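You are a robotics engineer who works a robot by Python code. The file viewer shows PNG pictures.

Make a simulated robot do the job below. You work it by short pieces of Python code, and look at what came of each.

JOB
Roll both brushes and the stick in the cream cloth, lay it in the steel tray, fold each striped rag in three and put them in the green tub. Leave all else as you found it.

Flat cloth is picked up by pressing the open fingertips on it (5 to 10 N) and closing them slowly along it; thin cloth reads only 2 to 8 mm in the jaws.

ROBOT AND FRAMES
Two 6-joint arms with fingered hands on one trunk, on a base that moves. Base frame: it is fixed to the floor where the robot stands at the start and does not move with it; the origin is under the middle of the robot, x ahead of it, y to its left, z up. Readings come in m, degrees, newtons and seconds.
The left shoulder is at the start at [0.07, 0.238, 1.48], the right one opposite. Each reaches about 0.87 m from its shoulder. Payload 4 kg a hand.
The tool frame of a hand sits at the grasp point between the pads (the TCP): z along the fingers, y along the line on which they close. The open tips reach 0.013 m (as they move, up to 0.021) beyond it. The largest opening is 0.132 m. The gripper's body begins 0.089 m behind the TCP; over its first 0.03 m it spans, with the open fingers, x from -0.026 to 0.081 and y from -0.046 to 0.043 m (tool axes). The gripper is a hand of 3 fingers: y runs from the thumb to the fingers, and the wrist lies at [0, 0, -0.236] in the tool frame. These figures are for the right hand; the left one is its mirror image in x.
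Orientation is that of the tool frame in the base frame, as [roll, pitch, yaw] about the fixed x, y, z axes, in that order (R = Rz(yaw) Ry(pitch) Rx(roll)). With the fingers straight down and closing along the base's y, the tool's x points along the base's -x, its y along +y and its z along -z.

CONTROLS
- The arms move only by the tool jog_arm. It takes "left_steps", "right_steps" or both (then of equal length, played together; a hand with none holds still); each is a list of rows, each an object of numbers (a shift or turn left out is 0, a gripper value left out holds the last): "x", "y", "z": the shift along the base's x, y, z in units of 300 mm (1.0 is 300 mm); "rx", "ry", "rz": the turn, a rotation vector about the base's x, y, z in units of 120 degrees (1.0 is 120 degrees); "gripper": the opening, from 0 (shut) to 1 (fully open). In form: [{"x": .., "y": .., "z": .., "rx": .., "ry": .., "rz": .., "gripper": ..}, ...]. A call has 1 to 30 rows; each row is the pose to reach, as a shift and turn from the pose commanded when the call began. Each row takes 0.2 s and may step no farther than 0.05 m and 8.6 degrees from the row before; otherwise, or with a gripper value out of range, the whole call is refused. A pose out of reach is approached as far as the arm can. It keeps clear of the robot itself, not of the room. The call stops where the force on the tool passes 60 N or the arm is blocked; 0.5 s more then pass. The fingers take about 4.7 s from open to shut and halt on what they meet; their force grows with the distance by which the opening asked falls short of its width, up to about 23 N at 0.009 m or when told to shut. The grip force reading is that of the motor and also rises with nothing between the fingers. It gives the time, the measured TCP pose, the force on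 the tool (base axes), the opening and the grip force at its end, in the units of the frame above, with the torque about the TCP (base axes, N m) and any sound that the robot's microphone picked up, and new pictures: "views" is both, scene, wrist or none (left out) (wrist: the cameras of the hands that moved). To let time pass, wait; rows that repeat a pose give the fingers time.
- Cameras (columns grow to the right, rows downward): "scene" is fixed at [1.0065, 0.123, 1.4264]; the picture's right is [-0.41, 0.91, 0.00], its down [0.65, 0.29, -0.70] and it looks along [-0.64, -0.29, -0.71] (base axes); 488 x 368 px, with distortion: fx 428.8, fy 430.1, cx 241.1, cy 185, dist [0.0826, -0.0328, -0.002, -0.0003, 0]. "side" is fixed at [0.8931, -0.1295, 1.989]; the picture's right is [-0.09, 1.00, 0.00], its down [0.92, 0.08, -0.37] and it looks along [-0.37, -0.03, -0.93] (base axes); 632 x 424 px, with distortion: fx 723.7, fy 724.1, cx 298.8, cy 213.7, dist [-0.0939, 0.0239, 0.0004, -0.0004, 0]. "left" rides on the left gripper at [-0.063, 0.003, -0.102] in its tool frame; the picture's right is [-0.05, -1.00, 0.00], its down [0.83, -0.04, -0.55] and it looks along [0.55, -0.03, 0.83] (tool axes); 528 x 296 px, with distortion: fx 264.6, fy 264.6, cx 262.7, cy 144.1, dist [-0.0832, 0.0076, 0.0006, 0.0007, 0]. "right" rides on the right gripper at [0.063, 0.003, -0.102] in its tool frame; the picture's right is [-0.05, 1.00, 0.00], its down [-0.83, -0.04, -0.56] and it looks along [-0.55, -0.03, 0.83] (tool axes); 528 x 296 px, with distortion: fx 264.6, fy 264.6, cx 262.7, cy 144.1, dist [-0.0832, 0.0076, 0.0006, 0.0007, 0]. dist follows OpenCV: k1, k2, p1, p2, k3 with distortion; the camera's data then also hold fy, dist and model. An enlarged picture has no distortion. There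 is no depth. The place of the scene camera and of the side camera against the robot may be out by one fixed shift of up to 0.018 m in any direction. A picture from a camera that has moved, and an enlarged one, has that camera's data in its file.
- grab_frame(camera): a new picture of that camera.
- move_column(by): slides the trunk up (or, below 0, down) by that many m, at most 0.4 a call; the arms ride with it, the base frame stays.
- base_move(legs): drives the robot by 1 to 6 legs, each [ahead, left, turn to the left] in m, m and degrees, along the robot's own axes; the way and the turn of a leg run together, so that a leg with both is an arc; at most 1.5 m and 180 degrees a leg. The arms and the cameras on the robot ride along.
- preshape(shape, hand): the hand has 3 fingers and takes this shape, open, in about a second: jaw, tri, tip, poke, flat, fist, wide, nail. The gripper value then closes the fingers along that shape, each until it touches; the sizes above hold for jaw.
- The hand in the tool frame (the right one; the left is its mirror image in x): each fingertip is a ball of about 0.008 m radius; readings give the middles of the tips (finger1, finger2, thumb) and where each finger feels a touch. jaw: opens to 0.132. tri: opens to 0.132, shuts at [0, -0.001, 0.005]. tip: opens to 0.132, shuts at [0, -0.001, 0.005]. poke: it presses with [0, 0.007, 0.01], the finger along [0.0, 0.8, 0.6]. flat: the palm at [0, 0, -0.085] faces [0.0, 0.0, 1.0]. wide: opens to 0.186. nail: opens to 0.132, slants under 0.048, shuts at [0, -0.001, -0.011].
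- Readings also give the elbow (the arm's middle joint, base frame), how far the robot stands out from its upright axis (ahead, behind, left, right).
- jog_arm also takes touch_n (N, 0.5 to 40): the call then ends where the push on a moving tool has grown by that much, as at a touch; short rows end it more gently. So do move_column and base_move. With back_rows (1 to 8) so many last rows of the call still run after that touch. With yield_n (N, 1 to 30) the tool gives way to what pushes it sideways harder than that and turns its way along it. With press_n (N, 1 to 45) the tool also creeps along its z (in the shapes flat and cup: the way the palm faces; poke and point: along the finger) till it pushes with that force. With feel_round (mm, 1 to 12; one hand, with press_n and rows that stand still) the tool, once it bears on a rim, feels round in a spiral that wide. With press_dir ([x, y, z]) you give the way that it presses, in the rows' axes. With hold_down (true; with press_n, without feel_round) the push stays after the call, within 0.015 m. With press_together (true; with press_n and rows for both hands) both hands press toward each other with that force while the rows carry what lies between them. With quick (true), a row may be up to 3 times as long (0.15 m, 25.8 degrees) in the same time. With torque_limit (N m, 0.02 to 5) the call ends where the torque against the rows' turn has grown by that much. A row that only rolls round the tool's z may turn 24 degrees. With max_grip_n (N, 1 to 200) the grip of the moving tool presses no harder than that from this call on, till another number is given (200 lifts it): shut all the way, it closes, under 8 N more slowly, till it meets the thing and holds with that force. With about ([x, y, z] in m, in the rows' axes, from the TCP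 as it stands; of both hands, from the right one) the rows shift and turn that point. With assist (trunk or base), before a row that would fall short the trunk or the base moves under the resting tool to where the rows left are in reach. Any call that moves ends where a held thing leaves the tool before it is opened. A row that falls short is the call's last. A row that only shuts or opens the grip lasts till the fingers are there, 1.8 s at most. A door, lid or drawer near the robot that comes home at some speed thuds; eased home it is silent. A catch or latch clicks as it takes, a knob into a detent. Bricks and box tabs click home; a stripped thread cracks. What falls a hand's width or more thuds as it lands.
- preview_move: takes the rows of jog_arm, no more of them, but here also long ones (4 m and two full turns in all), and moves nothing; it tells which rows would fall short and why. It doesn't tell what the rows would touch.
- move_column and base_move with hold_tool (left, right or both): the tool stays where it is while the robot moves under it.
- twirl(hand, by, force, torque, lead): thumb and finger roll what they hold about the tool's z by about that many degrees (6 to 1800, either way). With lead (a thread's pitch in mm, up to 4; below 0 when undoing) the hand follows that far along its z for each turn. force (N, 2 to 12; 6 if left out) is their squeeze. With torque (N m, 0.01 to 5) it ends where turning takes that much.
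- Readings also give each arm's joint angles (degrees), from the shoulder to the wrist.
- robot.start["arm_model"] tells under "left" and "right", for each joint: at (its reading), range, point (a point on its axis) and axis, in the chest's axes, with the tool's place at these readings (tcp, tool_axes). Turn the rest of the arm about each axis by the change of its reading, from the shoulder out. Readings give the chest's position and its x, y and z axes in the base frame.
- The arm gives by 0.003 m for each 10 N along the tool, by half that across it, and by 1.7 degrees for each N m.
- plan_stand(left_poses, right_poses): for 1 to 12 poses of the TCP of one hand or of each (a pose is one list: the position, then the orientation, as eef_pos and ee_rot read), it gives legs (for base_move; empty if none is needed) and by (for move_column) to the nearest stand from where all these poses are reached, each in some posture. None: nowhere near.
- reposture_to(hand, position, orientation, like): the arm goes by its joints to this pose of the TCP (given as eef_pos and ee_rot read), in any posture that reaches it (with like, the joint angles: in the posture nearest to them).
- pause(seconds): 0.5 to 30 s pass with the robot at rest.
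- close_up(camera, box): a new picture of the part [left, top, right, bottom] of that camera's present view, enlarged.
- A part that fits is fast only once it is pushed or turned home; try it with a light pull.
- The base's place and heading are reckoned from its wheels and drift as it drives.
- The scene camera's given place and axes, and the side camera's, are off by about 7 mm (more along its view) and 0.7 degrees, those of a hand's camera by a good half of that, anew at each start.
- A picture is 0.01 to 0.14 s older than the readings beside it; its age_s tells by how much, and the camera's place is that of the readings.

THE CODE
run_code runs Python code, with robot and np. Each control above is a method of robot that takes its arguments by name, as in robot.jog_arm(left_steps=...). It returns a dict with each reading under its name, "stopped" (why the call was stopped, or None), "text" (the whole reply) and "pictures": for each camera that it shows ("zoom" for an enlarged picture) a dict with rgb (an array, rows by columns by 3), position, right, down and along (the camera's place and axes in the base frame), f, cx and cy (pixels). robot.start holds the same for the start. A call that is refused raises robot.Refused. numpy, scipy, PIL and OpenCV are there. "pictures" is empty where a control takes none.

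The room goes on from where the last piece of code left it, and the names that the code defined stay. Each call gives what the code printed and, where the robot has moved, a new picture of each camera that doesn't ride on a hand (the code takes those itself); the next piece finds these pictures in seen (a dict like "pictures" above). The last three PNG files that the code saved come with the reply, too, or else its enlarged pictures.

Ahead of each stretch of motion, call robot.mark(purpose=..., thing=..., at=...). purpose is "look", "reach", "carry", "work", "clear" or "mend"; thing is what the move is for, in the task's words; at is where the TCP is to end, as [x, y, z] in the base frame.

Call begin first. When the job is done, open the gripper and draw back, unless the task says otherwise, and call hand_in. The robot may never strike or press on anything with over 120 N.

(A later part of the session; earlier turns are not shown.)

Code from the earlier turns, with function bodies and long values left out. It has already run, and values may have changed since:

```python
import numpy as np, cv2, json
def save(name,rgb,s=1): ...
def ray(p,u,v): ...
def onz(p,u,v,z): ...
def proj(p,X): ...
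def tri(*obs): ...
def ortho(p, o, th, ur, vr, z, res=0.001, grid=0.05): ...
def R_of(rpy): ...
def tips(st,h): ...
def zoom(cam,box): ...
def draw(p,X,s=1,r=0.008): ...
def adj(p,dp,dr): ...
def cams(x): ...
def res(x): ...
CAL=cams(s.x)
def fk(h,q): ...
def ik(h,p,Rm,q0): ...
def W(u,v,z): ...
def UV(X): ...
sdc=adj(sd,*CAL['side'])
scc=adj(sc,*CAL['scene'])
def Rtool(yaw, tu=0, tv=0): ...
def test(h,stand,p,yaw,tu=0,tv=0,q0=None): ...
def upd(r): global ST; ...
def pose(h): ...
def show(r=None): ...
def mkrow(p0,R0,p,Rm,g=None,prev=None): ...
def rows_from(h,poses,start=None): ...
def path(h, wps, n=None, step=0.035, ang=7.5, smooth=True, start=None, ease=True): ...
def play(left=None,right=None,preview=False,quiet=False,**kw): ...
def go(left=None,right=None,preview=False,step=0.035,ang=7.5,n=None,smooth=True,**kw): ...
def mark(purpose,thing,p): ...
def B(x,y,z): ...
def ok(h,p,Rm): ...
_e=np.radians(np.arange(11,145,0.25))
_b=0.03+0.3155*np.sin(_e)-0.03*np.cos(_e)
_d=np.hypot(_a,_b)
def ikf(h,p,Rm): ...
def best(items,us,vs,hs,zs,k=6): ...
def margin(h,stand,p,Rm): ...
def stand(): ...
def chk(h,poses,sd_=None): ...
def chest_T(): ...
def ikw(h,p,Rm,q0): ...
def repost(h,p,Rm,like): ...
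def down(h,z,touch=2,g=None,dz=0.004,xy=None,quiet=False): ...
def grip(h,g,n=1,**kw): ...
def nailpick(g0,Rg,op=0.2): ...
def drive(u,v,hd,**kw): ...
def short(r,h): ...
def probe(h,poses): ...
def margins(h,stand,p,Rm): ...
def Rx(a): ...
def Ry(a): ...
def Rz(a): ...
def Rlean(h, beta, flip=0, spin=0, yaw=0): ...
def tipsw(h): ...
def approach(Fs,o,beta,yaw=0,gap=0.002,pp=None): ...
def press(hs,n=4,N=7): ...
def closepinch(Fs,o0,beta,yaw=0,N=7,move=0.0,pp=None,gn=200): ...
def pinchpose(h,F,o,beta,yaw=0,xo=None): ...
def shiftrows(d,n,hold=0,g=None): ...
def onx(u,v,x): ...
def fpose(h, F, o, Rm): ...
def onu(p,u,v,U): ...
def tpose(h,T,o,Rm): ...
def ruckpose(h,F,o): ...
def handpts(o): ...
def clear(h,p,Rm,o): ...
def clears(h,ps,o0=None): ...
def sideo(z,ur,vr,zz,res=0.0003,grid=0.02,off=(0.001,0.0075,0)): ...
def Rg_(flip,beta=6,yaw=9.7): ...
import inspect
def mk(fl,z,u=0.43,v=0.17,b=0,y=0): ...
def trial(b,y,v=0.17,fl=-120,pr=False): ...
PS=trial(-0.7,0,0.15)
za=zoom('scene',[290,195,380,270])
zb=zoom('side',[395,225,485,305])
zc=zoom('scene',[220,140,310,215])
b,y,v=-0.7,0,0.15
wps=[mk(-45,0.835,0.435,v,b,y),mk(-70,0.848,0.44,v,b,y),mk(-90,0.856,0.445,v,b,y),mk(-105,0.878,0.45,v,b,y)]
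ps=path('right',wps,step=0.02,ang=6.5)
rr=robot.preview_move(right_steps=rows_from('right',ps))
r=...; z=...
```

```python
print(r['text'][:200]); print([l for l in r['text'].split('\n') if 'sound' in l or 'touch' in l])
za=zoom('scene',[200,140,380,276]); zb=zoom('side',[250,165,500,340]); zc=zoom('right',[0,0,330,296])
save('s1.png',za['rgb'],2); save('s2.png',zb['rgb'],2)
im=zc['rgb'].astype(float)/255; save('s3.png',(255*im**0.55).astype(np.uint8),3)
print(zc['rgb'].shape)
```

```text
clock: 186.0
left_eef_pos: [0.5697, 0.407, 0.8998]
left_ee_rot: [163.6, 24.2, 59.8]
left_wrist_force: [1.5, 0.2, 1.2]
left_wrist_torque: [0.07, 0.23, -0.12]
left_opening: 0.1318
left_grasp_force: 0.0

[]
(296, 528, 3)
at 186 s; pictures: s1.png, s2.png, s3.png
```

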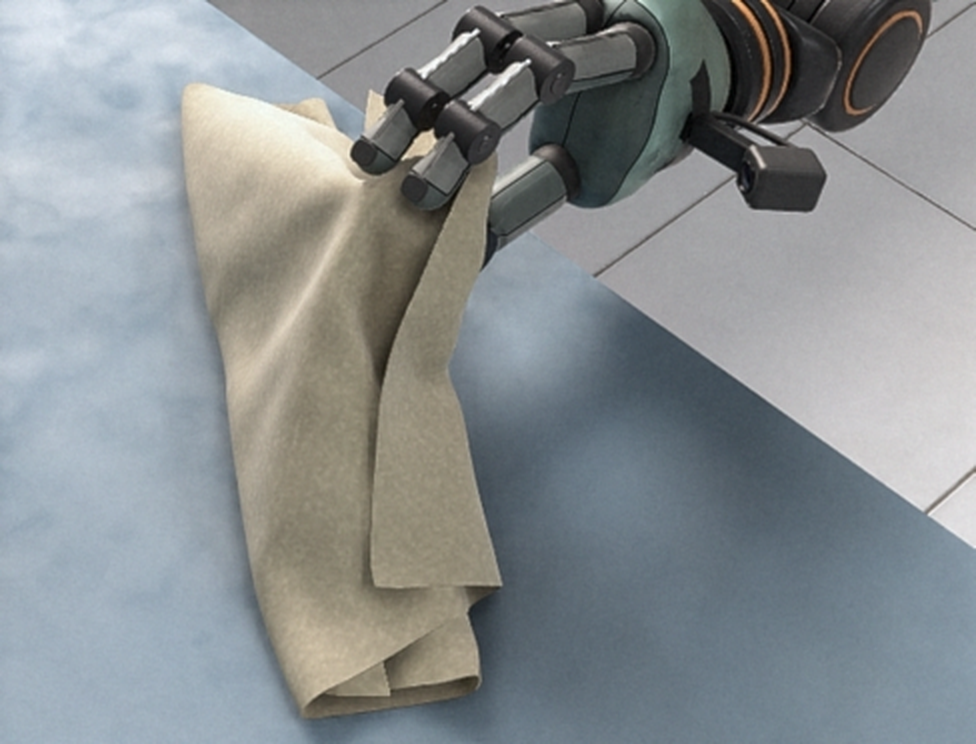

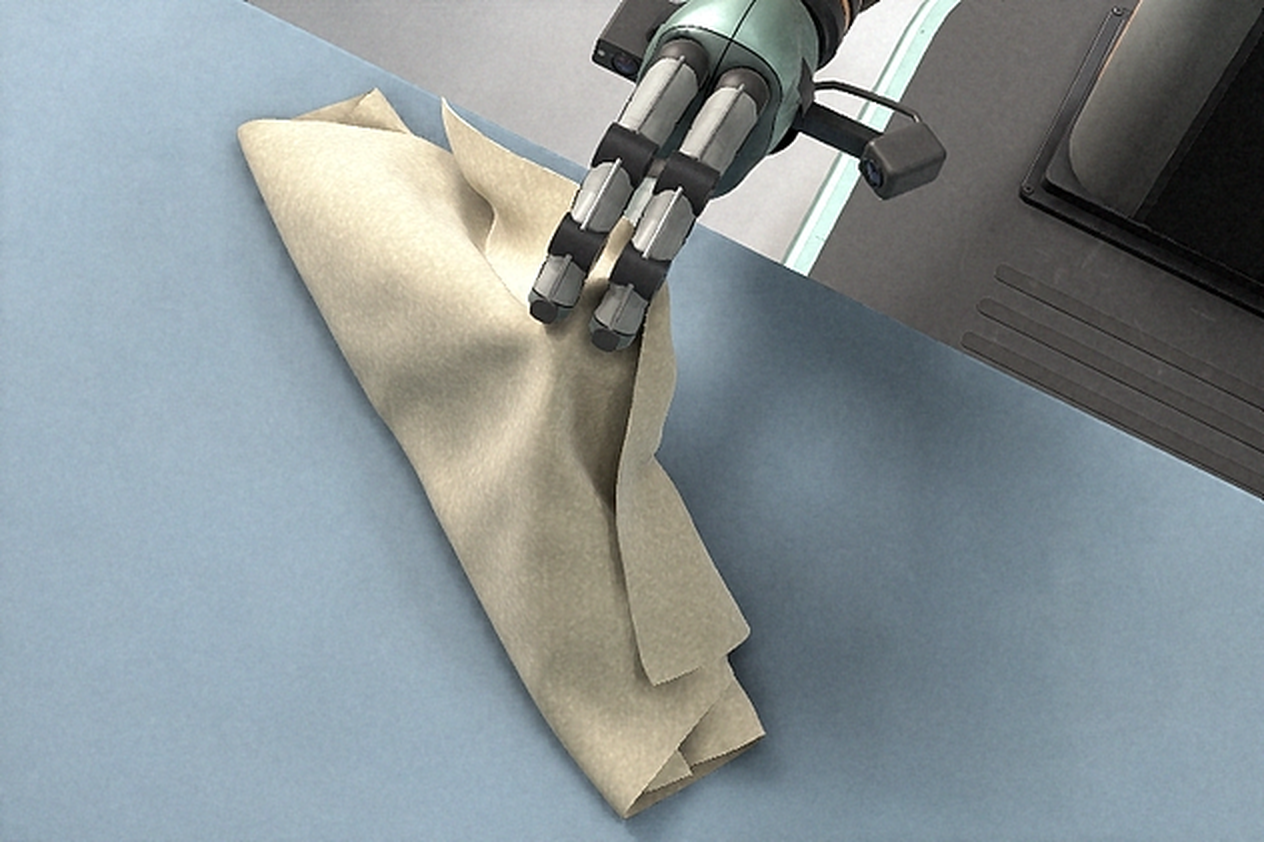

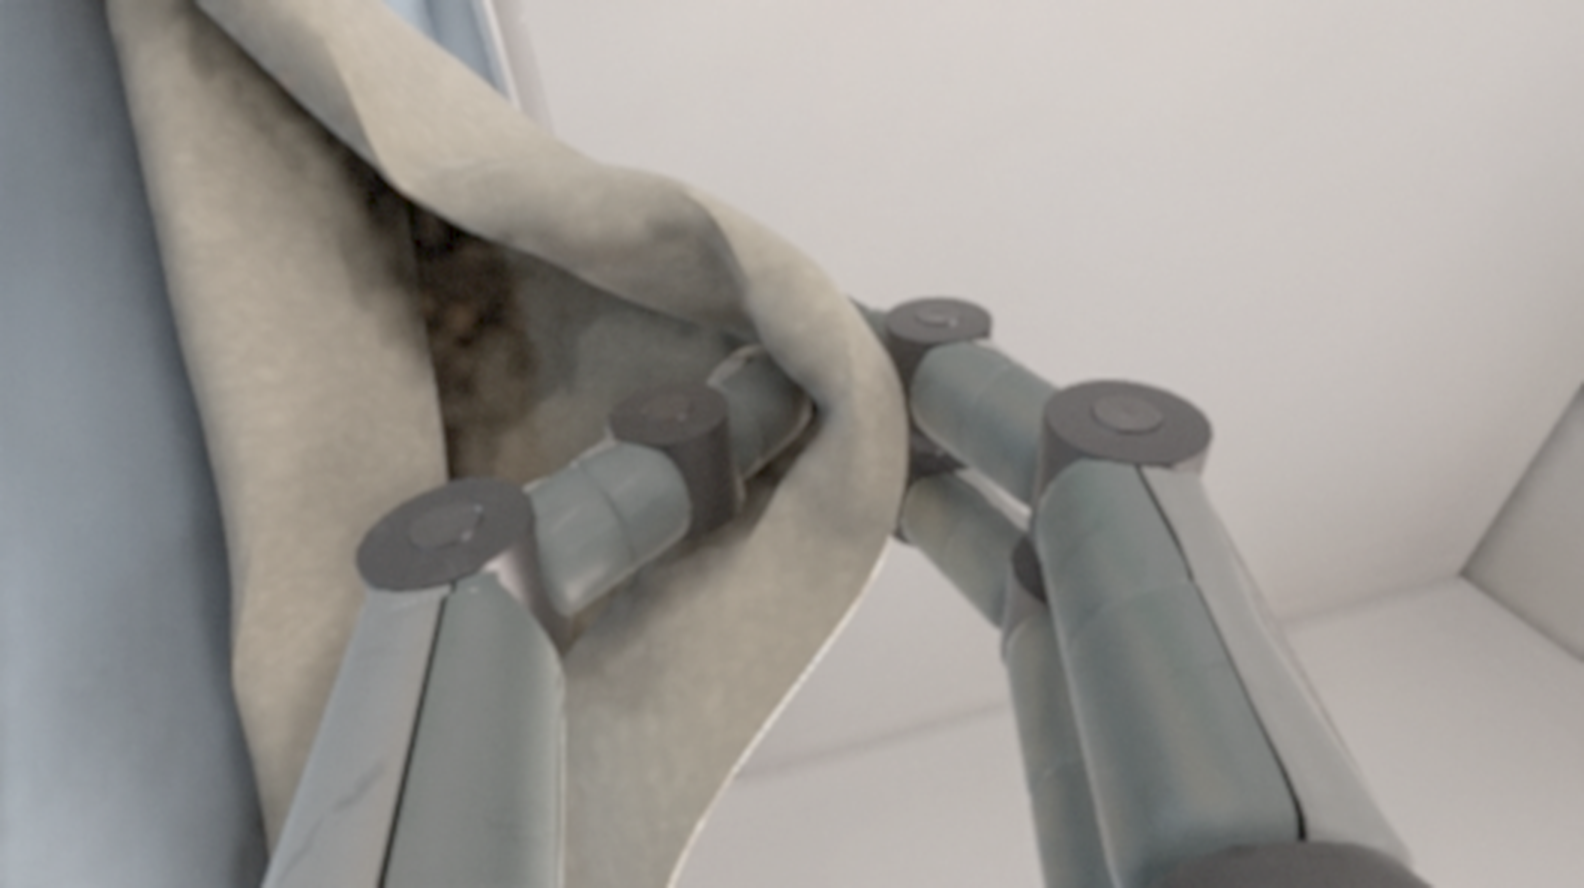

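```python
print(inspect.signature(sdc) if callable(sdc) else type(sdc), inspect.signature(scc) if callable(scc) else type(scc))
A=adj(za,*CAL['scene']); B=adj(zb,*CAL['side'])
def T2(pa,pb,s=2,A_=None,B_=None):
    o=tri((A_ or A,pa[0]/s,pa[1]/s),(B_ or B,pb[0]/s,pb[1]/s))
    return o
for n,pa,pb in [('hem corner L',(373,586),(655,685)),('hem fold L',(501,585),(750,632)),('far fold L',(305,716),(627,817)),('near fold L',(480,685),(764,735)),('inner corner L',(389,695),(692,776)),('far fold R',(185,88),(238,128)),('free corner R',(370,91),(443,98)),('near fold R',(320,99),(376,88)),('kink',(449,372),(655,456))]:
    o=T2(pa,pb); print(n,o)
o=sideo(zb,(0.34,0.62),(-0.04,0.36),0.79,res=0.0004)
print(type(o))
save('s1.png',o if isinstance(o,np.ndarray) else np.array(o),1)
print(tipsw('right'))
```

```text
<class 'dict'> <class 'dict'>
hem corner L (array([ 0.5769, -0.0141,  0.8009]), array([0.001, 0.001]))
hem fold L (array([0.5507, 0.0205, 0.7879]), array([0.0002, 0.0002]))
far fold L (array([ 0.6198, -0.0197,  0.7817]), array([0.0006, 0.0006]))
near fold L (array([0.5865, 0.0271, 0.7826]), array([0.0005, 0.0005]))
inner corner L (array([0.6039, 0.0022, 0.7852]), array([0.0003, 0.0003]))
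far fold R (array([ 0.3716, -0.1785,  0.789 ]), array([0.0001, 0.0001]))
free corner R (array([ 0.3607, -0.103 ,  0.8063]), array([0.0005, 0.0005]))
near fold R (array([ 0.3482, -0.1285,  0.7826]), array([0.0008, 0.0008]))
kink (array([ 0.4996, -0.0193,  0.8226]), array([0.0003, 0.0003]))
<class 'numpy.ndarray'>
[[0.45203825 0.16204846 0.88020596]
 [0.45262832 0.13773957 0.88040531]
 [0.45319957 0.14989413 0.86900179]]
at 186 s; pictures: s1.png
```

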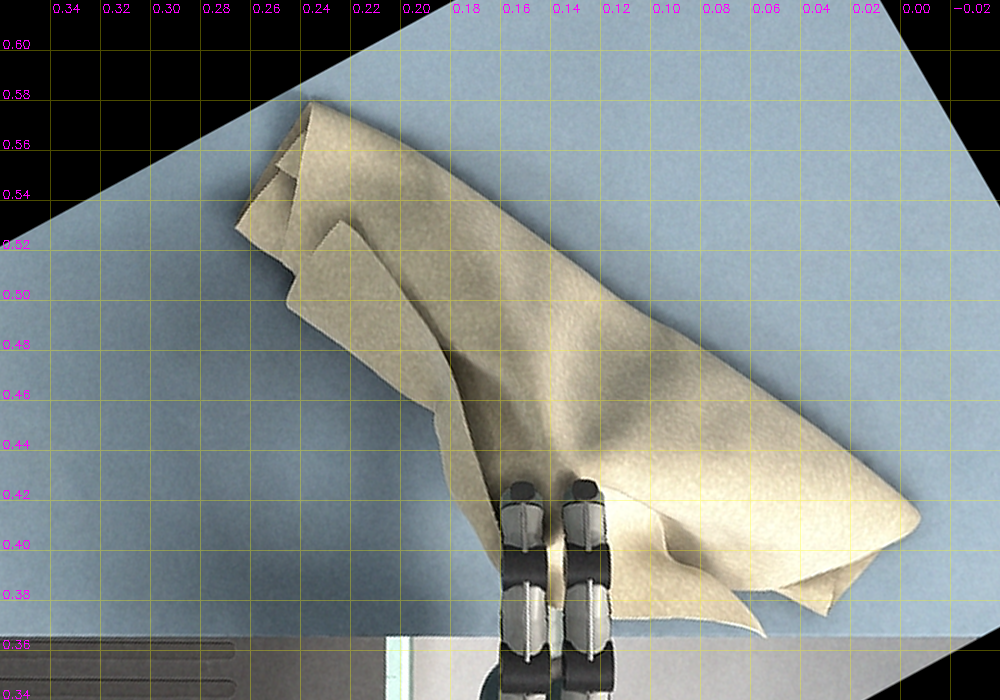

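```python
def dens(pl,n=200):
    pl=np.array(pl,float); s=np.r_[0,np.cumsum(np.linalg.norm(np.diff(pl,axis=0),axis=1))]
    t=np.linspace(0,s[-1],n); return np.c_[np.interp(t,s,pl[:,0]),np.interp(t,s,pl[:,1])]
def curve3(A,pa,B,pb,s=2):
    out=[]
    D=dens(pb)
    for p in pa:
        best_=min((tri((A,p[0]/s,p[1]/s),(B,q[0]/s,q[1]/s)) for q in D),key=lambda o:o[1][0])
        out.append(np.r_[UV(best_[0]),best_[1][0]])
    return np.array(out)
z1=zoom('scene',[255,160,310,215]); z2=zoom('side',[350,210,410,275])
save('s1.png',z1['rgb'],2); save('s2.png',z2['rgb'],2)
E=curve3(A,[(465,190),(440,240),(415,290),(395,335),(383,375),(378,430),(375,500),(373,586)],B,[(650,310),(638,350),(628,410),(620,470),(618,520),(625,580),(640,640),(655,685)])
aa=np.array([0.566,0.824,0]); nn=np.array([-0.824,0.566,0]); c0=np.array([0.494,0.114,0.78])
def loc(X): d=np.atleast_2d(X)[:,:3]-c0; return np.c_[d@aa,d@nn,d[:,2]].round(4)
print(E.round(4)); print(loc(E))
F=curve3(A,[(484,260),(465,310),(449,372),(465,430),(480,500),(501,585)],B,[(670,300),(677,370),(668,420),(655,456),(690,520),(720,580),(750,632)])
print(F.round(4)); print(loc(F)); print(loc(tipsw('right')))
```

```text
[[4.420e-01 1.607e-01 8.777e-01 1.000e-04]
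 [4.570e-01 1.645e-01 8.672e-01 0.000e+00]
 [4.738e-01 1.701e-01 8.595e-01 1.000e-04]
 [4.885e-01 1.759e-01 8.531e-01 0.000e+00]
 [4.987e-01 1.811e-01 8.455e-01 0.000e+00]
 [5.069e-01 1.882e-01 8.308e-01 1.000e-04]
 [5.201e-01 2.009e-01 8.174e-01 0.000e+00]
 [5.341e-01 2.165e-01 7.997e-01 1.000e-03]]
[[0.009  0.0693 0.0977]
 [0.0207 0.059  0.0872]
 [0.0348 0.0484 0.0795]
 [0.0479 0.0396 0.0731]
 [0.0579 0.0341 0.0655]
 [0.0685 0.0314 0.0508]
 [0.0864 0.0276 0.0374]
 [0.1071 0.025  0.0197]]
[[4.481e-01 1.769e-01 8.610e-01 1.000e-04]
 [4.609e-01 1.813e-01 8.495e-01 0.000e+00]
 [4.757e-01 1.895e-01 8.367e-01 0.000e+00]
 [4.717e-01 1.956e-01 8.092e-01 0.000e+00]
 [4.851e-01 2.160e-01 8.018e-01 0.000e+00]
 [4.916e-01 2.346e-01 7.793e-01 2.000e-04]]
[[ 0.0258  0.0734  0.081 ]
 [ 0.0368  0.0654  0.0695]
 [ 0.0518  0.0578  0.0567]
 [ 0.0546  0.0646  0.0292]
 [ 0.079   0.0651  0.0218]
 [ 0.098   0.0702 -0.0007]]
[[ 0.0158  0.0618  0.1002]
 [-0.0039  0.0475  0.1004]
 [ 0.0065  0.0539  0.089 ]]
at 186 s; pictures: s1.png, s2.png
```

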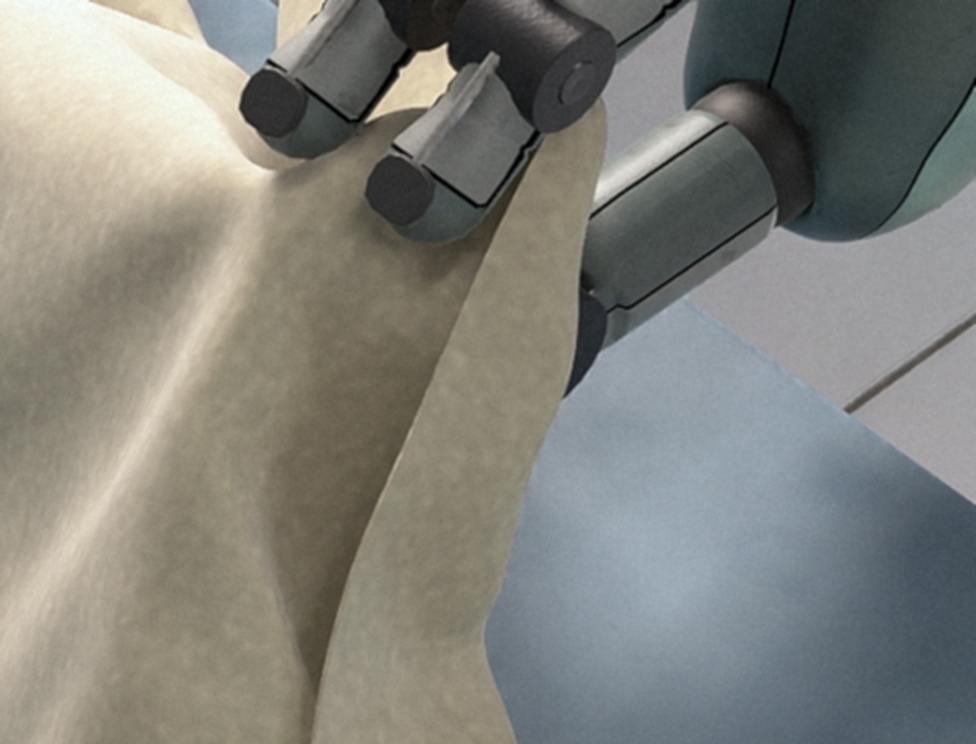

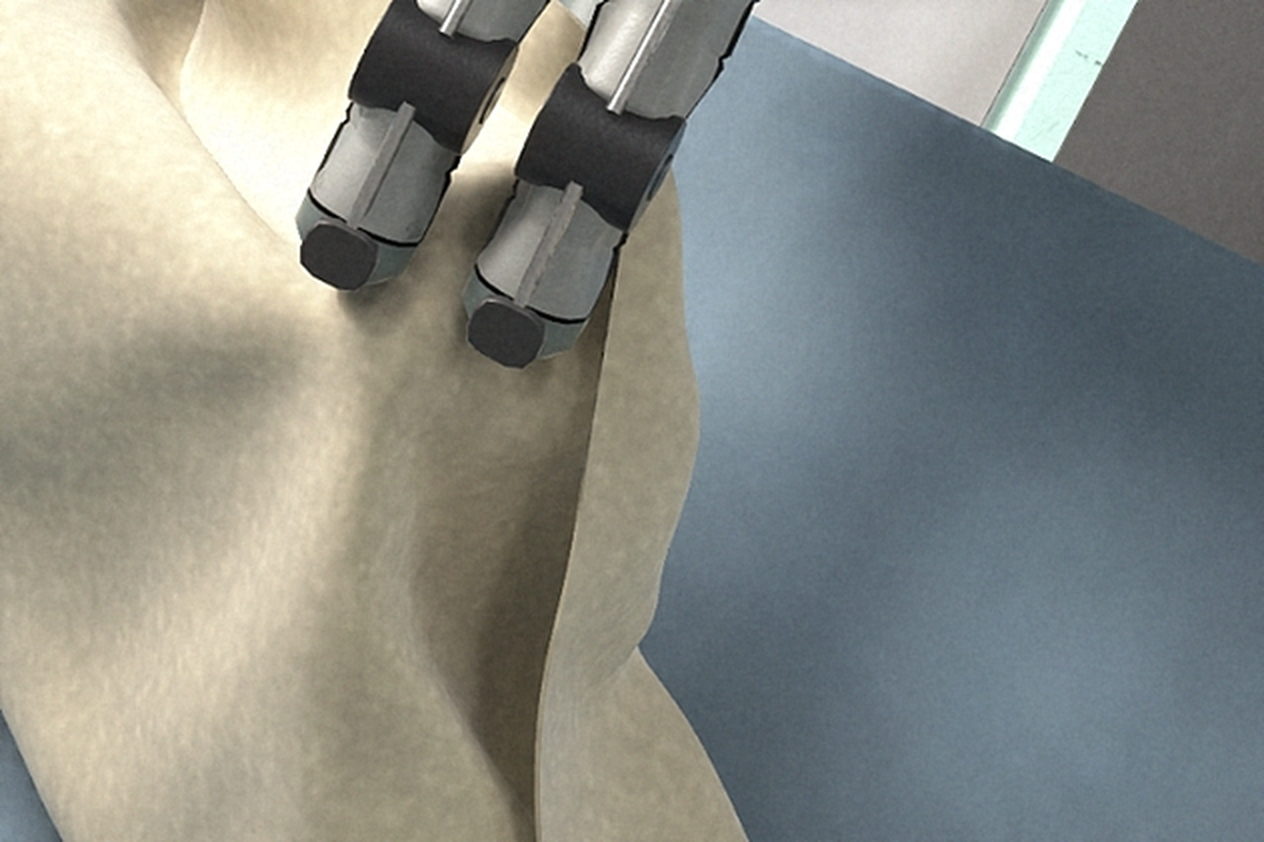

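```python
print(_d,_e,_b)
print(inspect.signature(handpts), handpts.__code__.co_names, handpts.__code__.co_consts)
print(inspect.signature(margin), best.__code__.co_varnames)
def L2W(a_,n_,z_): return c0+aa*a_+nn*n_+np.array([0,0,z_])
sd=stand()
for v in (0.45,0.5,0.55,0.6):
    for u in (0.45,0.6,0.68):
        Rm=Rlean('left',60,0); p=np.array([u,v,0.95])+Rm[:,2]*0.236
        print(u,v,{k:round(float(x),3) for k,x in margins('left',sd,p,Rm).items()})
print(handpts(0.03) if handpts.__code__.co_argcount==1 else '')
```

```text
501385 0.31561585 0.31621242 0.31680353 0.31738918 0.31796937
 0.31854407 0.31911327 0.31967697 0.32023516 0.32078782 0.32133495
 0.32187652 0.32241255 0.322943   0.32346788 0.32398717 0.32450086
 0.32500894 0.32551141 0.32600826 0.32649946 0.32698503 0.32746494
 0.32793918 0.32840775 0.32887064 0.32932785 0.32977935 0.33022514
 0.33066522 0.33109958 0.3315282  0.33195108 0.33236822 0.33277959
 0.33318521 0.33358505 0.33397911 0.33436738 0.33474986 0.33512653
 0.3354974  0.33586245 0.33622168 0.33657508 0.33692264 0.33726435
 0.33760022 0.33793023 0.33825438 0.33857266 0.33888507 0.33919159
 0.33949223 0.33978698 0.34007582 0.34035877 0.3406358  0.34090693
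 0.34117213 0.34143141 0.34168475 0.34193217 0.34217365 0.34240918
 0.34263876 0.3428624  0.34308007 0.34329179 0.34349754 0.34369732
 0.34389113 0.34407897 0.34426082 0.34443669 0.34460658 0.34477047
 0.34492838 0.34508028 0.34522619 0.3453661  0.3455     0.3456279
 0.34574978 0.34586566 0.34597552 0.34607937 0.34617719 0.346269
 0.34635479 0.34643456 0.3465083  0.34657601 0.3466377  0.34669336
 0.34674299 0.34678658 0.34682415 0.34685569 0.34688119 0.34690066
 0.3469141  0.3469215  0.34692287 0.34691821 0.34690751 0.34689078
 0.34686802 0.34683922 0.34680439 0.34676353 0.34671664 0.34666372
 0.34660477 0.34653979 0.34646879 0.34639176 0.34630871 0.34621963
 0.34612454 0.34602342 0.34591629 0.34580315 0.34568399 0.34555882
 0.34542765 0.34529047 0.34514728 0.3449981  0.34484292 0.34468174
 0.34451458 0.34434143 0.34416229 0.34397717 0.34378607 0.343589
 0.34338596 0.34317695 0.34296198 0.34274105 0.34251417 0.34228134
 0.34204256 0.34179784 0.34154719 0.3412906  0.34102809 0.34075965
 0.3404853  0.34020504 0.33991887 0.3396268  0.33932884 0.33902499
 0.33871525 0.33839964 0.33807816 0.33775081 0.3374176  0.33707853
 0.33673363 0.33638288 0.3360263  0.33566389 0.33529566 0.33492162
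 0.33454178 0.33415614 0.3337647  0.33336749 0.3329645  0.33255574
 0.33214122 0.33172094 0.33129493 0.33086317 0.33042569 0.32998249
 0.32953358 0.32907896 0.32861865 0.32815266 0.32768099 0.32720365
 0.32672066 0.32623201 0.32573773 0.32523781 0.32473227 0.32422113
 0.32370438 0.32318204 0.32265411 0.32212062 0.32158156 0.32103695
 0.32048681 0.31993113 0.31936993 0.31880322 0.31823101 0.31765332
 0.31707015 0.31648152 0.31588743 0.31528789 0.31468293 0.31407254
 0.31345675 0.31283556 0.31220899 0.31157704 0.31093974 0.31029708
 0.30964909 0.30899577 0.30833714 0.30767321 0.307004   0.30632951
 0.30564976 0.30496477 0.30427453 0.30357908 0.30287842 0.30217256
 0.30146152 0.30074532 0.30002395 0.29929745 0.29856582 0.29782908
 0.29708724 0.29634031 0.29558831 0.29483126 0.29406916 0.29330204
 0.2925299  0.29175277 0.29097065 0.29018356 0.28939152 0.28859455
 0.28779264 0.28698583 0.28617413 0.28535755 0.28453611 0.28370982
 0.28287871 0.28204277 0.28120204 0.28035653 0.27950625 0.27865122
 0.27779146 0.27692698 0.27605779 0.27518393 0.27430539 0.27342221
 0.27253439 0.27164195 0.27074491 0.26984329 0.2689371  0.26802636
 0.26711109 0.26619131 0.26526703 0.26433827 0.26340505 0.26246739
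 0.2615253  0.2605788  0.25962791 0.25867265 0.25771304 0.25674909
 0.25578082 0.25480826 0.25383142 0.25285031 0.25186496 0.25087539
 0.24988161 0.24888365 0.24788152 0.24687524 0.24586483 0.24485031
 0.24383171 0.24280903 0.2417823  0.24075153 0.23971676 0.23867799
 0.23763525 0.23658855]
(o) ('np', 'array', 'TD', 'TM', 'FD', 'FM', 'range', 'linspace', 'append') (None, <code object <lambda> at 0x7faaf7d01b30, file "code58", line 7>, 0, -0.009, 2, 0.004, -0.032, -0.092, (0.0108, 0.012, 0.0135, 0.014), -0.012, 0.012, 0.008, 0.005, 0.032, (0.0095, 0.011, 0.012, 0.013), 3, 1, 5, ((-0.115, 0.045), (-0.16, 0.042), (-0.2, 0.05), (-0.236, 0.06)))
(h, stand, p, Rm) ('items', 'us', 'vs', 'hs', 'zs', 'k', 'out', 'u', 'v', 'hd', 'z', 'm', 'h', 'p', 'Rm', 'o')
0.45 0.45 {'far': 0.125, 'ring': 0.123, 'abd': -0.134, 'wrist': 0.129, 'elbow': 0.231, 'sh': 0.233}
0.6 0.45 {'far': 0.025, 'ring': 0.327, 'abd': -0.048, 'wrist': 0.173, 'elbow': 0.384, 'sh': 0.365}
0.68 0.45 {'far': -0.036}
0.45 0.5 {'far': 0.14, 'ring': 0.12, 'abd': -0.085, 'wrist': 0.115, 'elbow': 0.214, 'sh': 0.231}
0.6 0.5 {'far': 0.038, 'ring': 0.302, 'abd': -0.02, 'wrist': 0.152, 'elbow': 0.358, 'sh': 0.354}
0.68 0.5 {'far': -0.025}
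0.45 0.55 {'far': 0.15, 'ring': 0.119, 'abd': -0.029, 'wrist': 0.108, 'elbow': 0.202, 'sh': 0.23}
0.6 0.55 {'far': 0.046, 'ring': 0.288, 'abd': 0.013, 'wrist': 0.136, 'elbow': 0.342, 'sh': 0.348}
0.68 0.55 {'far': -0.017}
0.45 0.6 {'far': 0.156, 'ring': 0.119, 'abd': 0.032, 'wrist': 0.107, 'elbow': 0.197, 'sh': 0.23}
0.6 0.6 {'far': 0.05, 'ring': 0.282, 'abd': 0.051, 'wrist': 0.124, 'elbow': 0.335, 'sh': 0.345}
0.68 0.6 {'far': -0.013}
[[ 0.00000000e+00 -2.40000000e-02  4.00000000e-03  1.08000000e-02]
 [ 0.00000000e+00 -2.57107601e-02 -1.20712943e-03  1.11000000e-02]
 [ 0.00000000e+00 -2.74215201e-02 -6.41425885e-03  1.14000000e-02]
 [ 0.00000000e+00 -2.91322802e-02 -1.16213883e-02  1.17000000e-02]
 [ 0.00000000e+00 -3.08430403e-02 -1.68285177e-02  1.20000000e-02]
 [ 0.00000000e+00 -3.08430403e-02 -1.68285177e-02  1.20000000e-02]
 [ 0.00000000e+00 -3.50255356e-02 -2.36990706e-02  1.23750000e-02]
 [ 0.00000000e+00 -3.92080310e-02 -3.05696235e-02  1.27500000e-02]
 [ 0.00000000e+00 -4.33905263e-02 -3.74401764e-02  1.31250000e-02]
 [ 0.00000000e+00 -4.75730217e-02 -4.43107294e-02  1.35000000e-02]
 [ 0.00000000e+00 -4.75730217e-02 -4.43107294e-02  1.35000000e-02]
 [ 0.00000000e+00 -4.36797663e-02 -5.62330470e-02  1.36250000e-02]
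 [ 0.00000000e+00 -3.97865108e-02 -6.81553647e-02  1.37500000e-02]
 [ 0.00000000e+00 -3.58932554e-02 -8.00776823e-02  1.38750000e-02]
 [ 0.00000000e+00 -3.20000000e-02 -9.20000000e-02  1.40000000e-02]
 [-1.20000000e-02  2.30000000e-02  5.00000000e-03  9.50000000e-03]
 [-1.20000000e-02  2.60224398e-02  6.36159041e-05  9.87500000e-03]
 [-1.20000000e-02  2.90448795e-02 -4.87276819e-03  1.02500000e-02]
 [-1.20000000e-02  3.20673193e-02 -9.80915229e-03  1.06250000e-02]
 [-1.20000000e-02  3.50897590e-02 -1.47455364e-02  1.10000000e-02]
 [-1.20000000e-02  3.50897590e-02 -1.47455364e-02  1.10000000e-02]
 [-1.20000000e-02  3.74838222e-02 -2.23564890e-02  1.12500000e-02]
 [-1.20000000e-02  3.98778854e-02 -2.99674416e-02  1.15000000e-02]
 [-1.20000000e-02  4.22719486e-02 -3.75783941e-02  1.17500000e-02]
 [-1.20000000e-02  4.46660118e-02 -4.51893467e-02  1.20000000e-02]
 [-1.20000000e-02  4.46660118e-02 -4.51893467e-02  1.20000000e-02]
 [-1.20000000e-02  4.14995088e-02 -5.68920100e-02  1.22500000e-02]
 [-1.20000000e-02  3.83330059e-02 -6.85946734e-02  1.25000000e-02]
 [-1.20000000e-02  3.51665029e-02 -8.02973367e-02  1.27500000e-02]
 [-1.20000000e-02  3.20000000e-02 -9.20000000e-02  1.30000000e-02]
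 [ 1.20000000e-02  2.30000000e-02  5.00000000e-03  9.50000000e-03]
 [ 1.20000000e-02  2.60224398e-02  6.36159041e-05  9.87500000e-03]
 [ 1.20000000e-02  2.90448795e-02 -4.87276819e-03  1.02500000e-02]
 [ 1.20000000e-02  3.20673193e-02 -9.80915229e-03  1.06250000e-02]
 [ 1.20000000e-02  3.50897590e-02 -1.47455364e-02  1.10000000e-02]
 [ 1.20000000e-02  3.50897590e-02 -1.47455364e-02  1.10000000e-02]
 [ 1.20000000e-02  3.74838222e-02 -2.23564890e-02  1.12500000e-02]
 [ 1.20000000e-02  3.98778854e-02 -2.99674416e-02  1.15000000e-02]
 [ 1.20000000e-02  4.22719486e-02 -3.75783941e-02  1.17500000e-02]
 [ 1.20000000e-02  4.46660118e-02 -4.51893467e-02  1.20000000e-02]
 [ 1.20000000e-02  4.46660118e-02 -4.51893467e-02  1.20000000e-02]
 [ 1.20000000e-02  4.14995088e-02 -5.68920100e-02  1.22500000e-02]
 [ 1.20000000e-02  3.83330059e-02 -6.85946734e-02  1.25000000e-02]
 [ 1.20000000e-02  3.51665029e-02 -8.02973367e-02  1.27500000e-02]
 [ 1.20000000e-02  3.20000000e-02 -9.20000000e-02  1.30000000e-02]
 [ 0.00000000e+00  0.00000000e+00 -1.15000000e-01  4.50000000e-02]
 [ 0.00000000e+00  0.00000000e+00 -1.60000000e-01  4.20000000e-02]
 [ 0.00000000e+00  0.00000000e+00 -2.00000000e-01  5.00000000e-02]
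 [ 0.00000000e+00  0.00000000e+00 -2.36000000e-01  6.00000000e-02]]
at 186 s; pictures: none, as the robot has not moved
```

```python
YP=-34.5
def RL(h,b,f=0,s=0): return Rlean(h,b,f,s,YP)
pr,Rr=pose('right')
items=[('right',pr,RL('right',55,-45)),('right',L2W(0.006,0.10,0.045),RL('right',55,-45)),('right',L2W(0.0,0.16,0.05),RL('right',55,-45)),
 ('left',L2W(0.05,0.05,0.07),RL('left',50,0)),('left',L2W(0.09,0.10,0.04),RL('left',50,0)),('left',L2W(0.12,0.14,0.03),RL('left',50,0)),
 ('right',L2W(-0.06,0.03,0.02),RL('right',40,0)),('left',L2W(0.07,0.03,0.02),RL('left',40,0))]
res=best(items,np.arange(0.06,0.2,0.02),np.arange(0.30,0.46,0.015),[-25,-30,-35],[1.30,1.35],k=8)
print(res)
print(np.round(RL('right',55,-45),2))
wps=[(pr,Rg_(-50,-0.7,0),0.0),(pr,RL('right',55,-45),0.0)]
ps=path('right',wps,step=0.02,ang=7)
q=np.array([-35.2,-0.9,0,85.7,-0.1,54.3,-0.3])
for P in ps:
    q,e=ikw('right',P[0],P[1],q); print(q.round().astype(int),round(e,3))
print(chk('right',ps),clears('right',ps,0.002))
rr=robot.preview_move(right_steps=rows_from('right',ps)); print(rr['text'][:250])
```

```text
[(0.01, 0.1, 0.33, -25.0, 1.35), (0.01, 0.08, 0.33, -25.0, 1.35), (0.008, 0.1, 0.345, -25.0, 1.35), (0.007, 0.08, 0.345, -25.0, 1.35), (0.005, 0.12, 0.315, -25.0, 1.35), (0.003, 0.12, 0.33, -25.0, 1.35), (0.003, 0.1, 0.315, -25.0, 1.35), (0.003, 0.08, 0.36, -25.0, 1.35)]
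[[-0.8   0.58 -0.13]
 [ 0.14  0.4   0.9 ]
 [ 0.58  0.71 -0.41]]
[-37  -1   0  89   0  49   0] 0.0
[-41  -1   0  97   0  38   0] 0.0
[-44  -1   0 104   0  27   0] 0.0
[-46  -1   0 111   0  16   0] 0.0
[-48  -1   0 117  -2   4   1] 0.0
[-48  -1   0 122   0  -8  -2] 0.0
[-47  -2   0 127   0 -21  -1] 0.0
[-45  -2   0 131  -1 -33  -1] 0.0
[-43   5   0 132   5 -40   0] 0.0
[-43  17   0 132  15 -40   3] 0.0
[-42  28   0 130  27 -37   2] 0.0
[-41  37   0 128  40 -34  -2] 0.0
[-39  43   0 124  57 -33 -13] 0.0
[-37  47   0 120  74 -36 -26] 0.0
[-33  47   0 116  87 -42 -38] 0.0
[-28  46   0 111  95 -51 -46] 0.0
[-23  44   0 105  98 -61 -52] 0.0
[-17  41   0  99 100 -72 -56] 0.0
[-11  37   0  92  99 -83 -59] 0.0
[ -5  34   0  85  98 -93 -63] 0.0
[ -2  32   0  81  97 -98 -65] 0.0
(0.015, 'ring', 12) [34, 44, 49, 54, 60, 66, 73, 78, 78, 78, 78, 78, 78, 78, 78, 78, 79, 79, 78, 76, 74]
every row is in reach
right fingertips at the last pose, as now bent (base frame): [[0.465, -0.033, 0.884], [0.482, -0.043, 0.87], [0.466, -0.041, 0.87]]
at 186 s; pictures: scene, side
```

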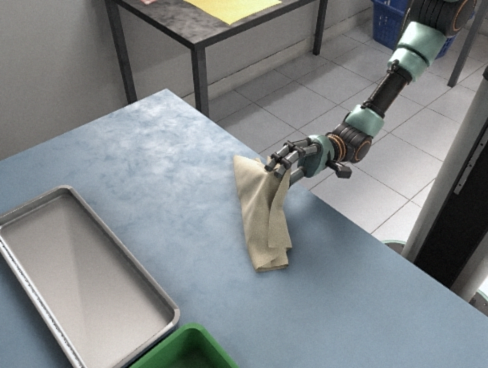

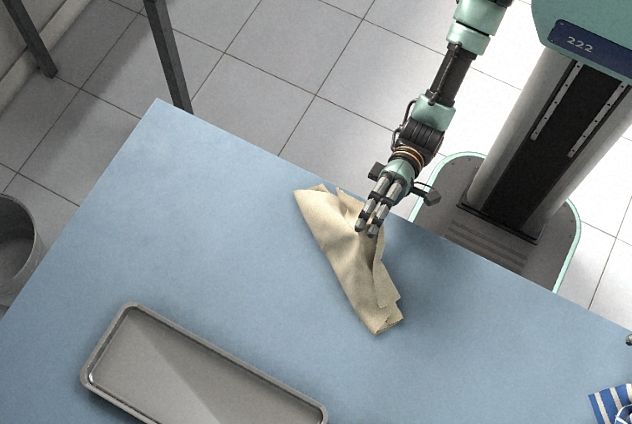

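```python
def RL(h,b,f=0,s=0,yaw=None): return Rz(YP if yaw is None else yaw)@Rlean(h,b,f,s,0)
print(np.round(RL('right',55,-45),2)); print(np.round(RL('left',50,0),2))
items=[('right',pr,RL('right',55,-45)),('right',L2W(0.006,0.10,0.045),RL('right',55,-45)),('right',L2W(0.0,0.16,0.05),RL('right',55,-45)),
 ('left',L2W(0.05,0.05,0.07),RL('left',50,0)),('left',L2W(0.09,0.10,0.04),RL('left',50,0)),('left',L2W(0.12,0.14,0.03),RL('left',50,0)),
 ('right',L2W(-0.06,0.03,0.02),RL('right',40,0)),('left',L2W(0.07,0.03,0.02),RL('left',40,0))]
res=best(items,np.arange(0.04,0.2,0.02),np.arange(0.32,0.48,0.015),[-25,-30,-35,-40],[1.32],k=8)
print(res)
sd1=res[0][1:]
for h,p,Rm in items: print(h,{k:round(float(x),3) for k,x in margins(h,sd1,p,Rm).items()})
wps=[(pr,Rg_(-58,-0.7,0),0.0),(pr,RL('right',55,-45),0.0)]
ps=path('right',wps,step=0.02,ang=7)
q=np.array([-35.2,-0.9,0,85.7,-0.1,54.3,-0.3])
for P in ps:
    q,e=ikw('right',P[0],P[1],q); print(q.round().astype(int),round(e,3))
print(chk('right',ps),clears('right',ps,0.002))
rr=robot.preview_move(right_steps=rows_from('right',ps)); print(rr['text'][:250])
```

```text
[[-0.15  0.58  0.8 ]
 [ 0.8  -0.4   0.45]
 [ 0.58  0.71 -0.41]]
[[ 0.36  0.82 -0.43]
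 [ 0.53 -0.57 -0.63]
 [-0.77 -0.   -0.64]]
[(0.036, 0.04, 0.47, -35.0, 1.32), (0.033, 0.08, 0.47, -40.0, 1.32), (0.032, 0.04, 0.455, -35.0, 1.32), (0.03, 0.1, 0.455, -40.0, 1.32), (0.029, 0.12, 0.44, -40.0, 1.32), (0.028, 0.06, 0.44, -35.0, 1.32), (0.026, 0.06, 0.455, -35.0, 1.32), (0.025, 0.14, 0.425, -40.0, 1.32)]
right {'far': 0.132, 'ring': 0.146, 'abd': 0.048, 'wrist': 0.194, 'elbow': 0.224, 'sh': 0.273}
right {'far': 0.121, 'ring': 0.159, 'abd': 0.046, 'wrist': 0.209, 'elbow': 0.236, 'sh': 0.248}
right {'far': 0.16, 'ring': 0.115, 'abd': 0.048, 'wrist': 0.208, 'elbow': 0.192, 'sh': 0.205}
left {'far': 0.071, 'ring': 0.236, 'abd': 0.036, 'wrist': 0.108, 'elbow': 0.302, 'sh': 0.348}
left {'far': 0.094, 'ring': 0.198, 'abd': 0.063, 'wrist': 0.106, 'elbow': 0.269, 'sh': 0.31}
left {'far': 0.116, 'ring': 0.164, 'abd': 0.093, 'wrist': 0.106, 'elbow': 0.241, 'sh': 0.28}
right {'far': 0.041, 'ring': 0.305, 'abd': 0.089, 'wrist': 0.118, 'elbow': 0.351, 'sh': 0.372}
left {'far': 0.042, 'ring': 0.3, 'abd': 0.044, 'wrist': 0.13, 'elbow': 0.349, 'sh': 0.37}
[-37  -1   0  89   0  49   0] 0.0
[-40  -1   0  96   0  39   0] 0.0
[-43  -1   0 103   0  29   0] 0.0
[-46  -1   0 109   0  18   0] 0.0
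[-47  -1   0 115  -1   8   0] 0.0
[-48  -1   0 121   1  -3  -3] 0.0
[-48  -2   0 125   0 -15  -1] 0.0
[-47   0   0 128   2 -24   0] 0.0
[-47   8   0 128   9 -23   5] 0.0
[-47  15   0 127  18 -21   8] 0.0
[-47  21   0 125  30 -17   6] 0.0
[-46  26   0 123  50 -14  -4] 0.0
[-46  30   0 120  79 -13 -25] 0.0
[-45  31   0 118  94 -14 -37] 0.0
(0.027, 'ring', 8) [34, 43, 48, 53, 58, 64, 70, 74, 75, 75, 75, 75, 75, 74]
every row is in reach
right fingertips at the last pose, as now bent (base frame): [[0.477, -0.032, 0.884], [0.474, -0.051, 0.87], [0.47, -0.035, 0.87]]
at 186 s; pictures: scene, side
```

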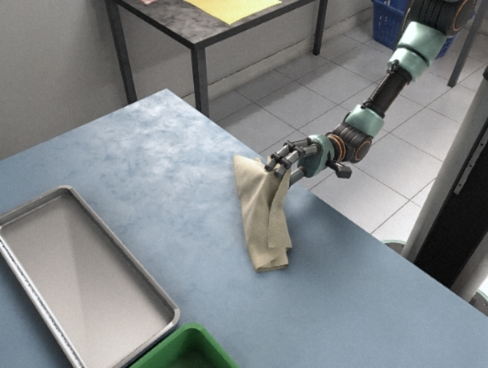

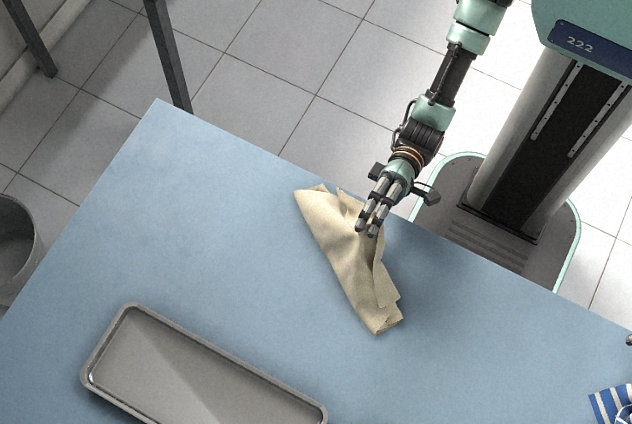

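```python
Rt=RL('right',55,-40)
for sd1 in [(0.088,0.40,-30,1.32),(0.088,0.42,-33,1.32),(0.08,0.43,-34,1.32)]:
    print(sd1,[round(min(margins(h,sd1,p,Rm).values()),3) for h,p,Rm in items])
s0=np.array(stand()); s1=np.array((0.08,0.43,-34,1.32))
print([round(min(margins('right',tuple(s0+(s1-s0)*t),pr,Rt).values()),3) for t in np.linspace(0,1,6)])
wps=[(pr,Rg_(-58,-0.7,0),0.0),(pr,Rt,0.0)]
ps=path('right',wps,step=0.02,ang=7)
rr=robot.preview_move(right_steps=rows_from('right',ps)); print(rr['text'][:100])
if 'every row' in rr['text']:
    mark('mend','cream cloth flap',pr)
    r=play(right=ps,views='wrist')
    save('s3.png',r['pictures']['right']['rgb'],2)
    za=zoom('scene',[200,140,380,276]); zb=zoom('side',[250,165,500,340])
    save('s1.png',za['rgb'],2); save('s2.png',zb['rgb'],2)
```

```text
(0.088, 0.4, -30, 1.32) [np.float64(0.038), np.float64(0.032), np.float64(0.029), np.float64(0.01), np.float64(0.055), np.float64(0.091), np.float64(0.082), np.float64(0.007)]
(0.088, 0.42, -33, 1.32) [np.float64(0.039), np.float64(0.036), np.float64(0.038), np.float64(0.018), np.float64(0.061), np.float64(0.098), np.float64(0.074), np.float64(0.014)]
(0.08, 0.43, -34, 1.32) [np.float64(0.037), np.float64(0.035), np.float64(0.038), np.float64(0.024), np.float64(0.065), np.float64(0.1), np.float64(0.07), np.float64(0.02)]
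[np.float64(0.03), np.float64(0.04), np.float64(0.053), np.float64(0.068), np.float64(0.085), np.float64(0.038)]
every row is in reach
right fingertips at the last pose, as now bent (base frame): [[0.478, -0.033, 
left uvz [0.3601 0.6    0.8999] z [ 0.23 -0.42 -0.88] y [0.97 0.   0.26] open 0.1318 gf 0.0 F [1.3 0.7 1.3] q [-43.2, 54.9, 0.0, 140.6, 48.9, -57.0, 32.3]
right uvz [0.4496 0.1505 0.8781] z [ 0.77  0.46 -0.44] y [ 0.63 -0.43  0.65] open 0.0 gf 11.9 F [-1.7  0.1 -0.4] q [-45.3, 33.4, 0.0, 119.6, 84.7, -14.9, -22.1]
t 190.4 stopped None chest [0.087 0.384 1.32 ] base [0.2341, 0.3191, -23.7]
  | right joints allow a turn about the tool's z of: [190.0, -150.0]
at 191 s; pictures: scene, side, s3.png, s1.png, s2.png
```

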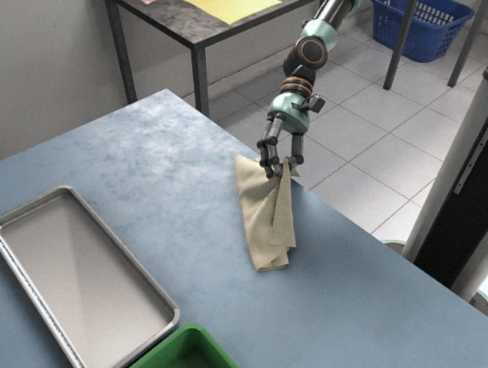

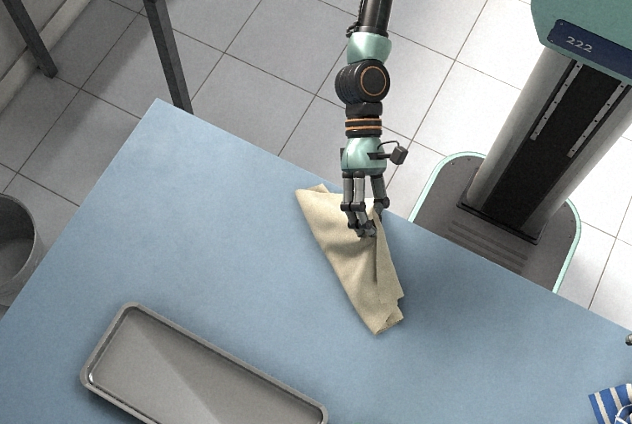

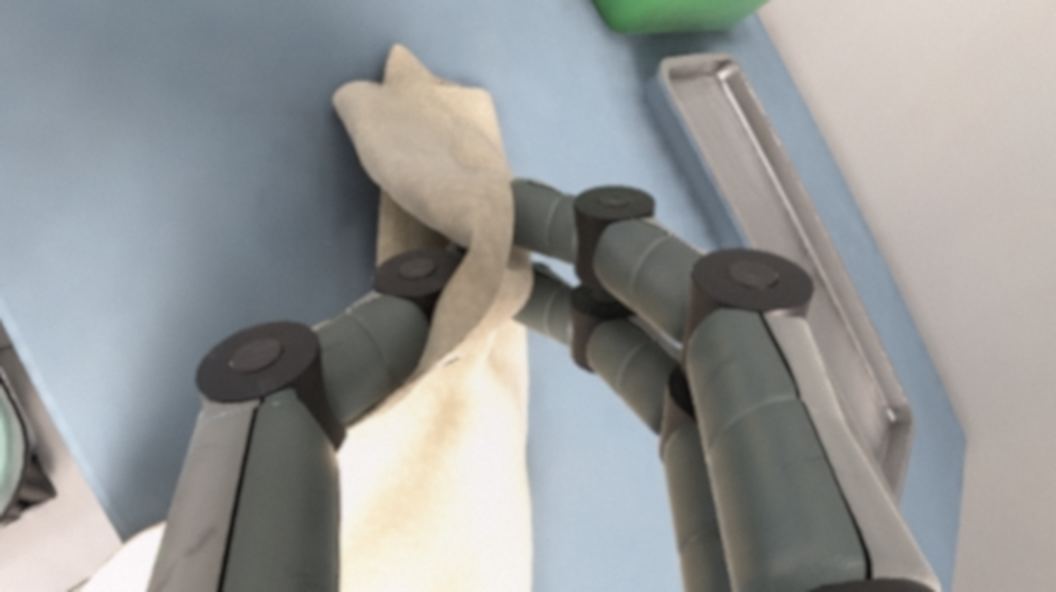

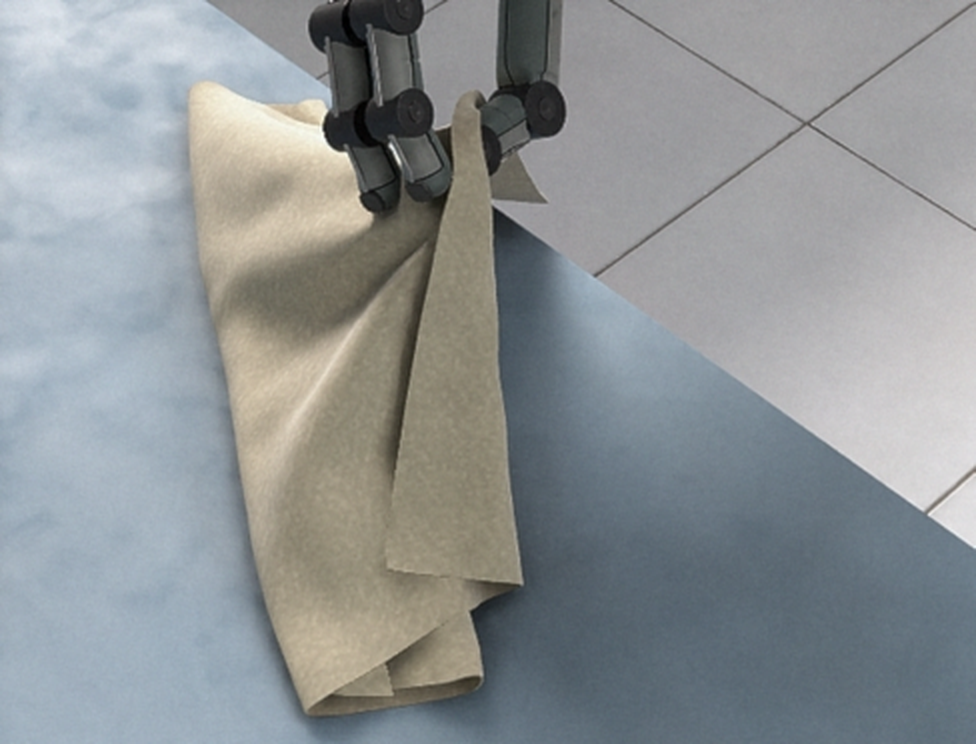

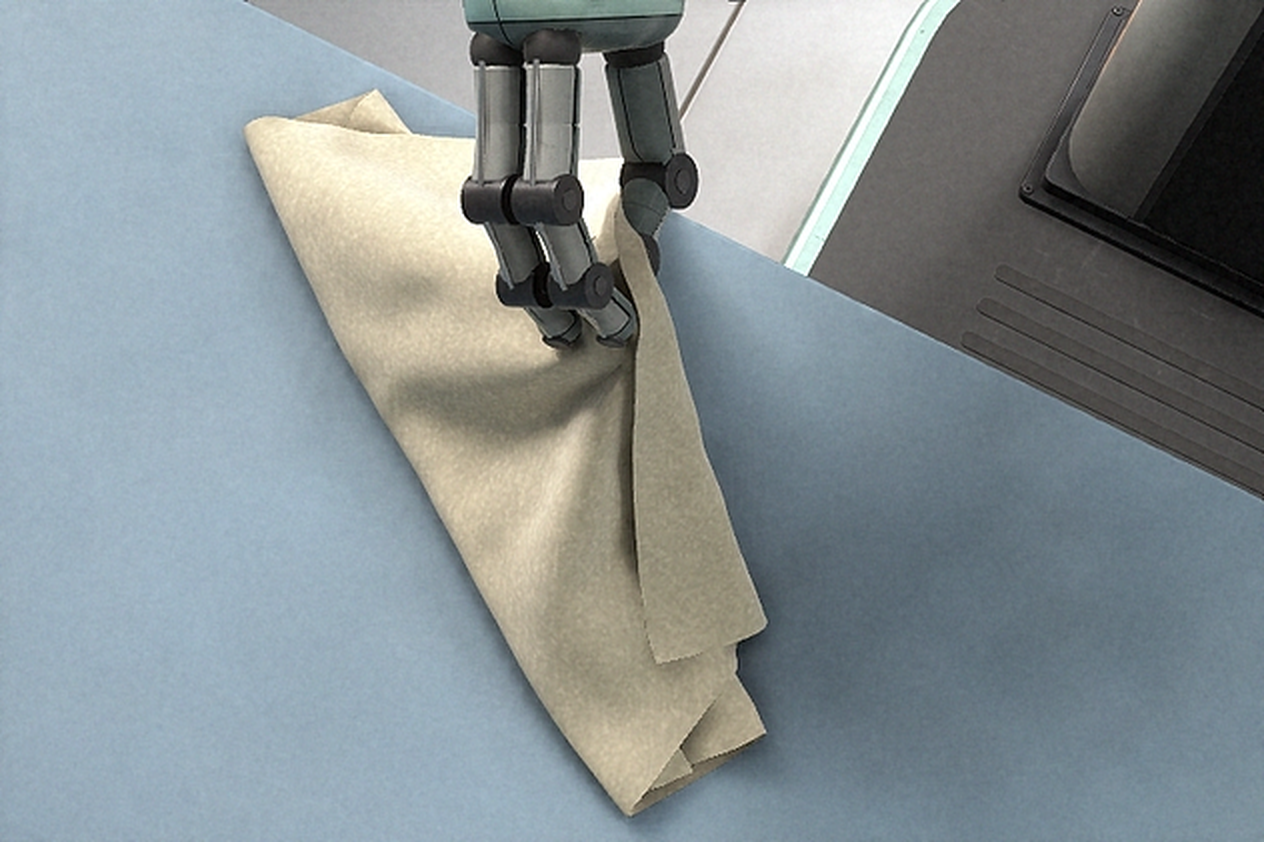

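```python
def equiv(p,Rm,sd):
    s0=stand(); d=s0[2]-sd[2]; A_=Rz(d)
    pp=A_@(np.array(p)-np.array([sd[0],sd[1],sd[3]]))+np.array([s0[0],s0[1],s0[3]])
    return pp,A_@Rm
pr,Rr=pose('right')
q=np.array([-45.3,33.4,0,119.6,84.7,-14.9,-22.1])
for t in np.linspace(0,1,9):
    sd=tuple(s0+(s1-s0)*t); q,e=ikw('right',*equiv(pr,Rr,sd),q); print(q.round().astype(int),round(e,3))
print(np.round(Rz(30),2))
pl,Rl=pose('left')
A_=Rz(s1[2]-s0[2]); print(A_@(pl-np.array([s0[0],s0[1],0]))+np.array([s1[0],s1[1],0]))
```

```text
[-45  34   0 119  86 -15 -22] 0.0
[-39  29   0 118  80 -24 -21] 0.0
[-34  25   0 116  76 -32 -21] 0.0
[-29  20   0 114  73 -40 -22] 0.0
[-24  15   0 112  70 -47 -24] 0.0
[-19  10   0 109  67 -54 -26] 0.0
[-15   5   0 106  64 -60 -28] 0.0
[-11   1   0 103  61 -65 -30] 0.0
[ -7  -3   0  99  58 -69 -33] 0.0
[[ 0.87 -0.5   0.  ]
 [ 0.5   0.87  0.  ]
 [ 0.    0.    1.  ]]
[0.42648988 0.45688001 0.8999    ]
at 191 s; pictures: none, as the robot has not moved
```

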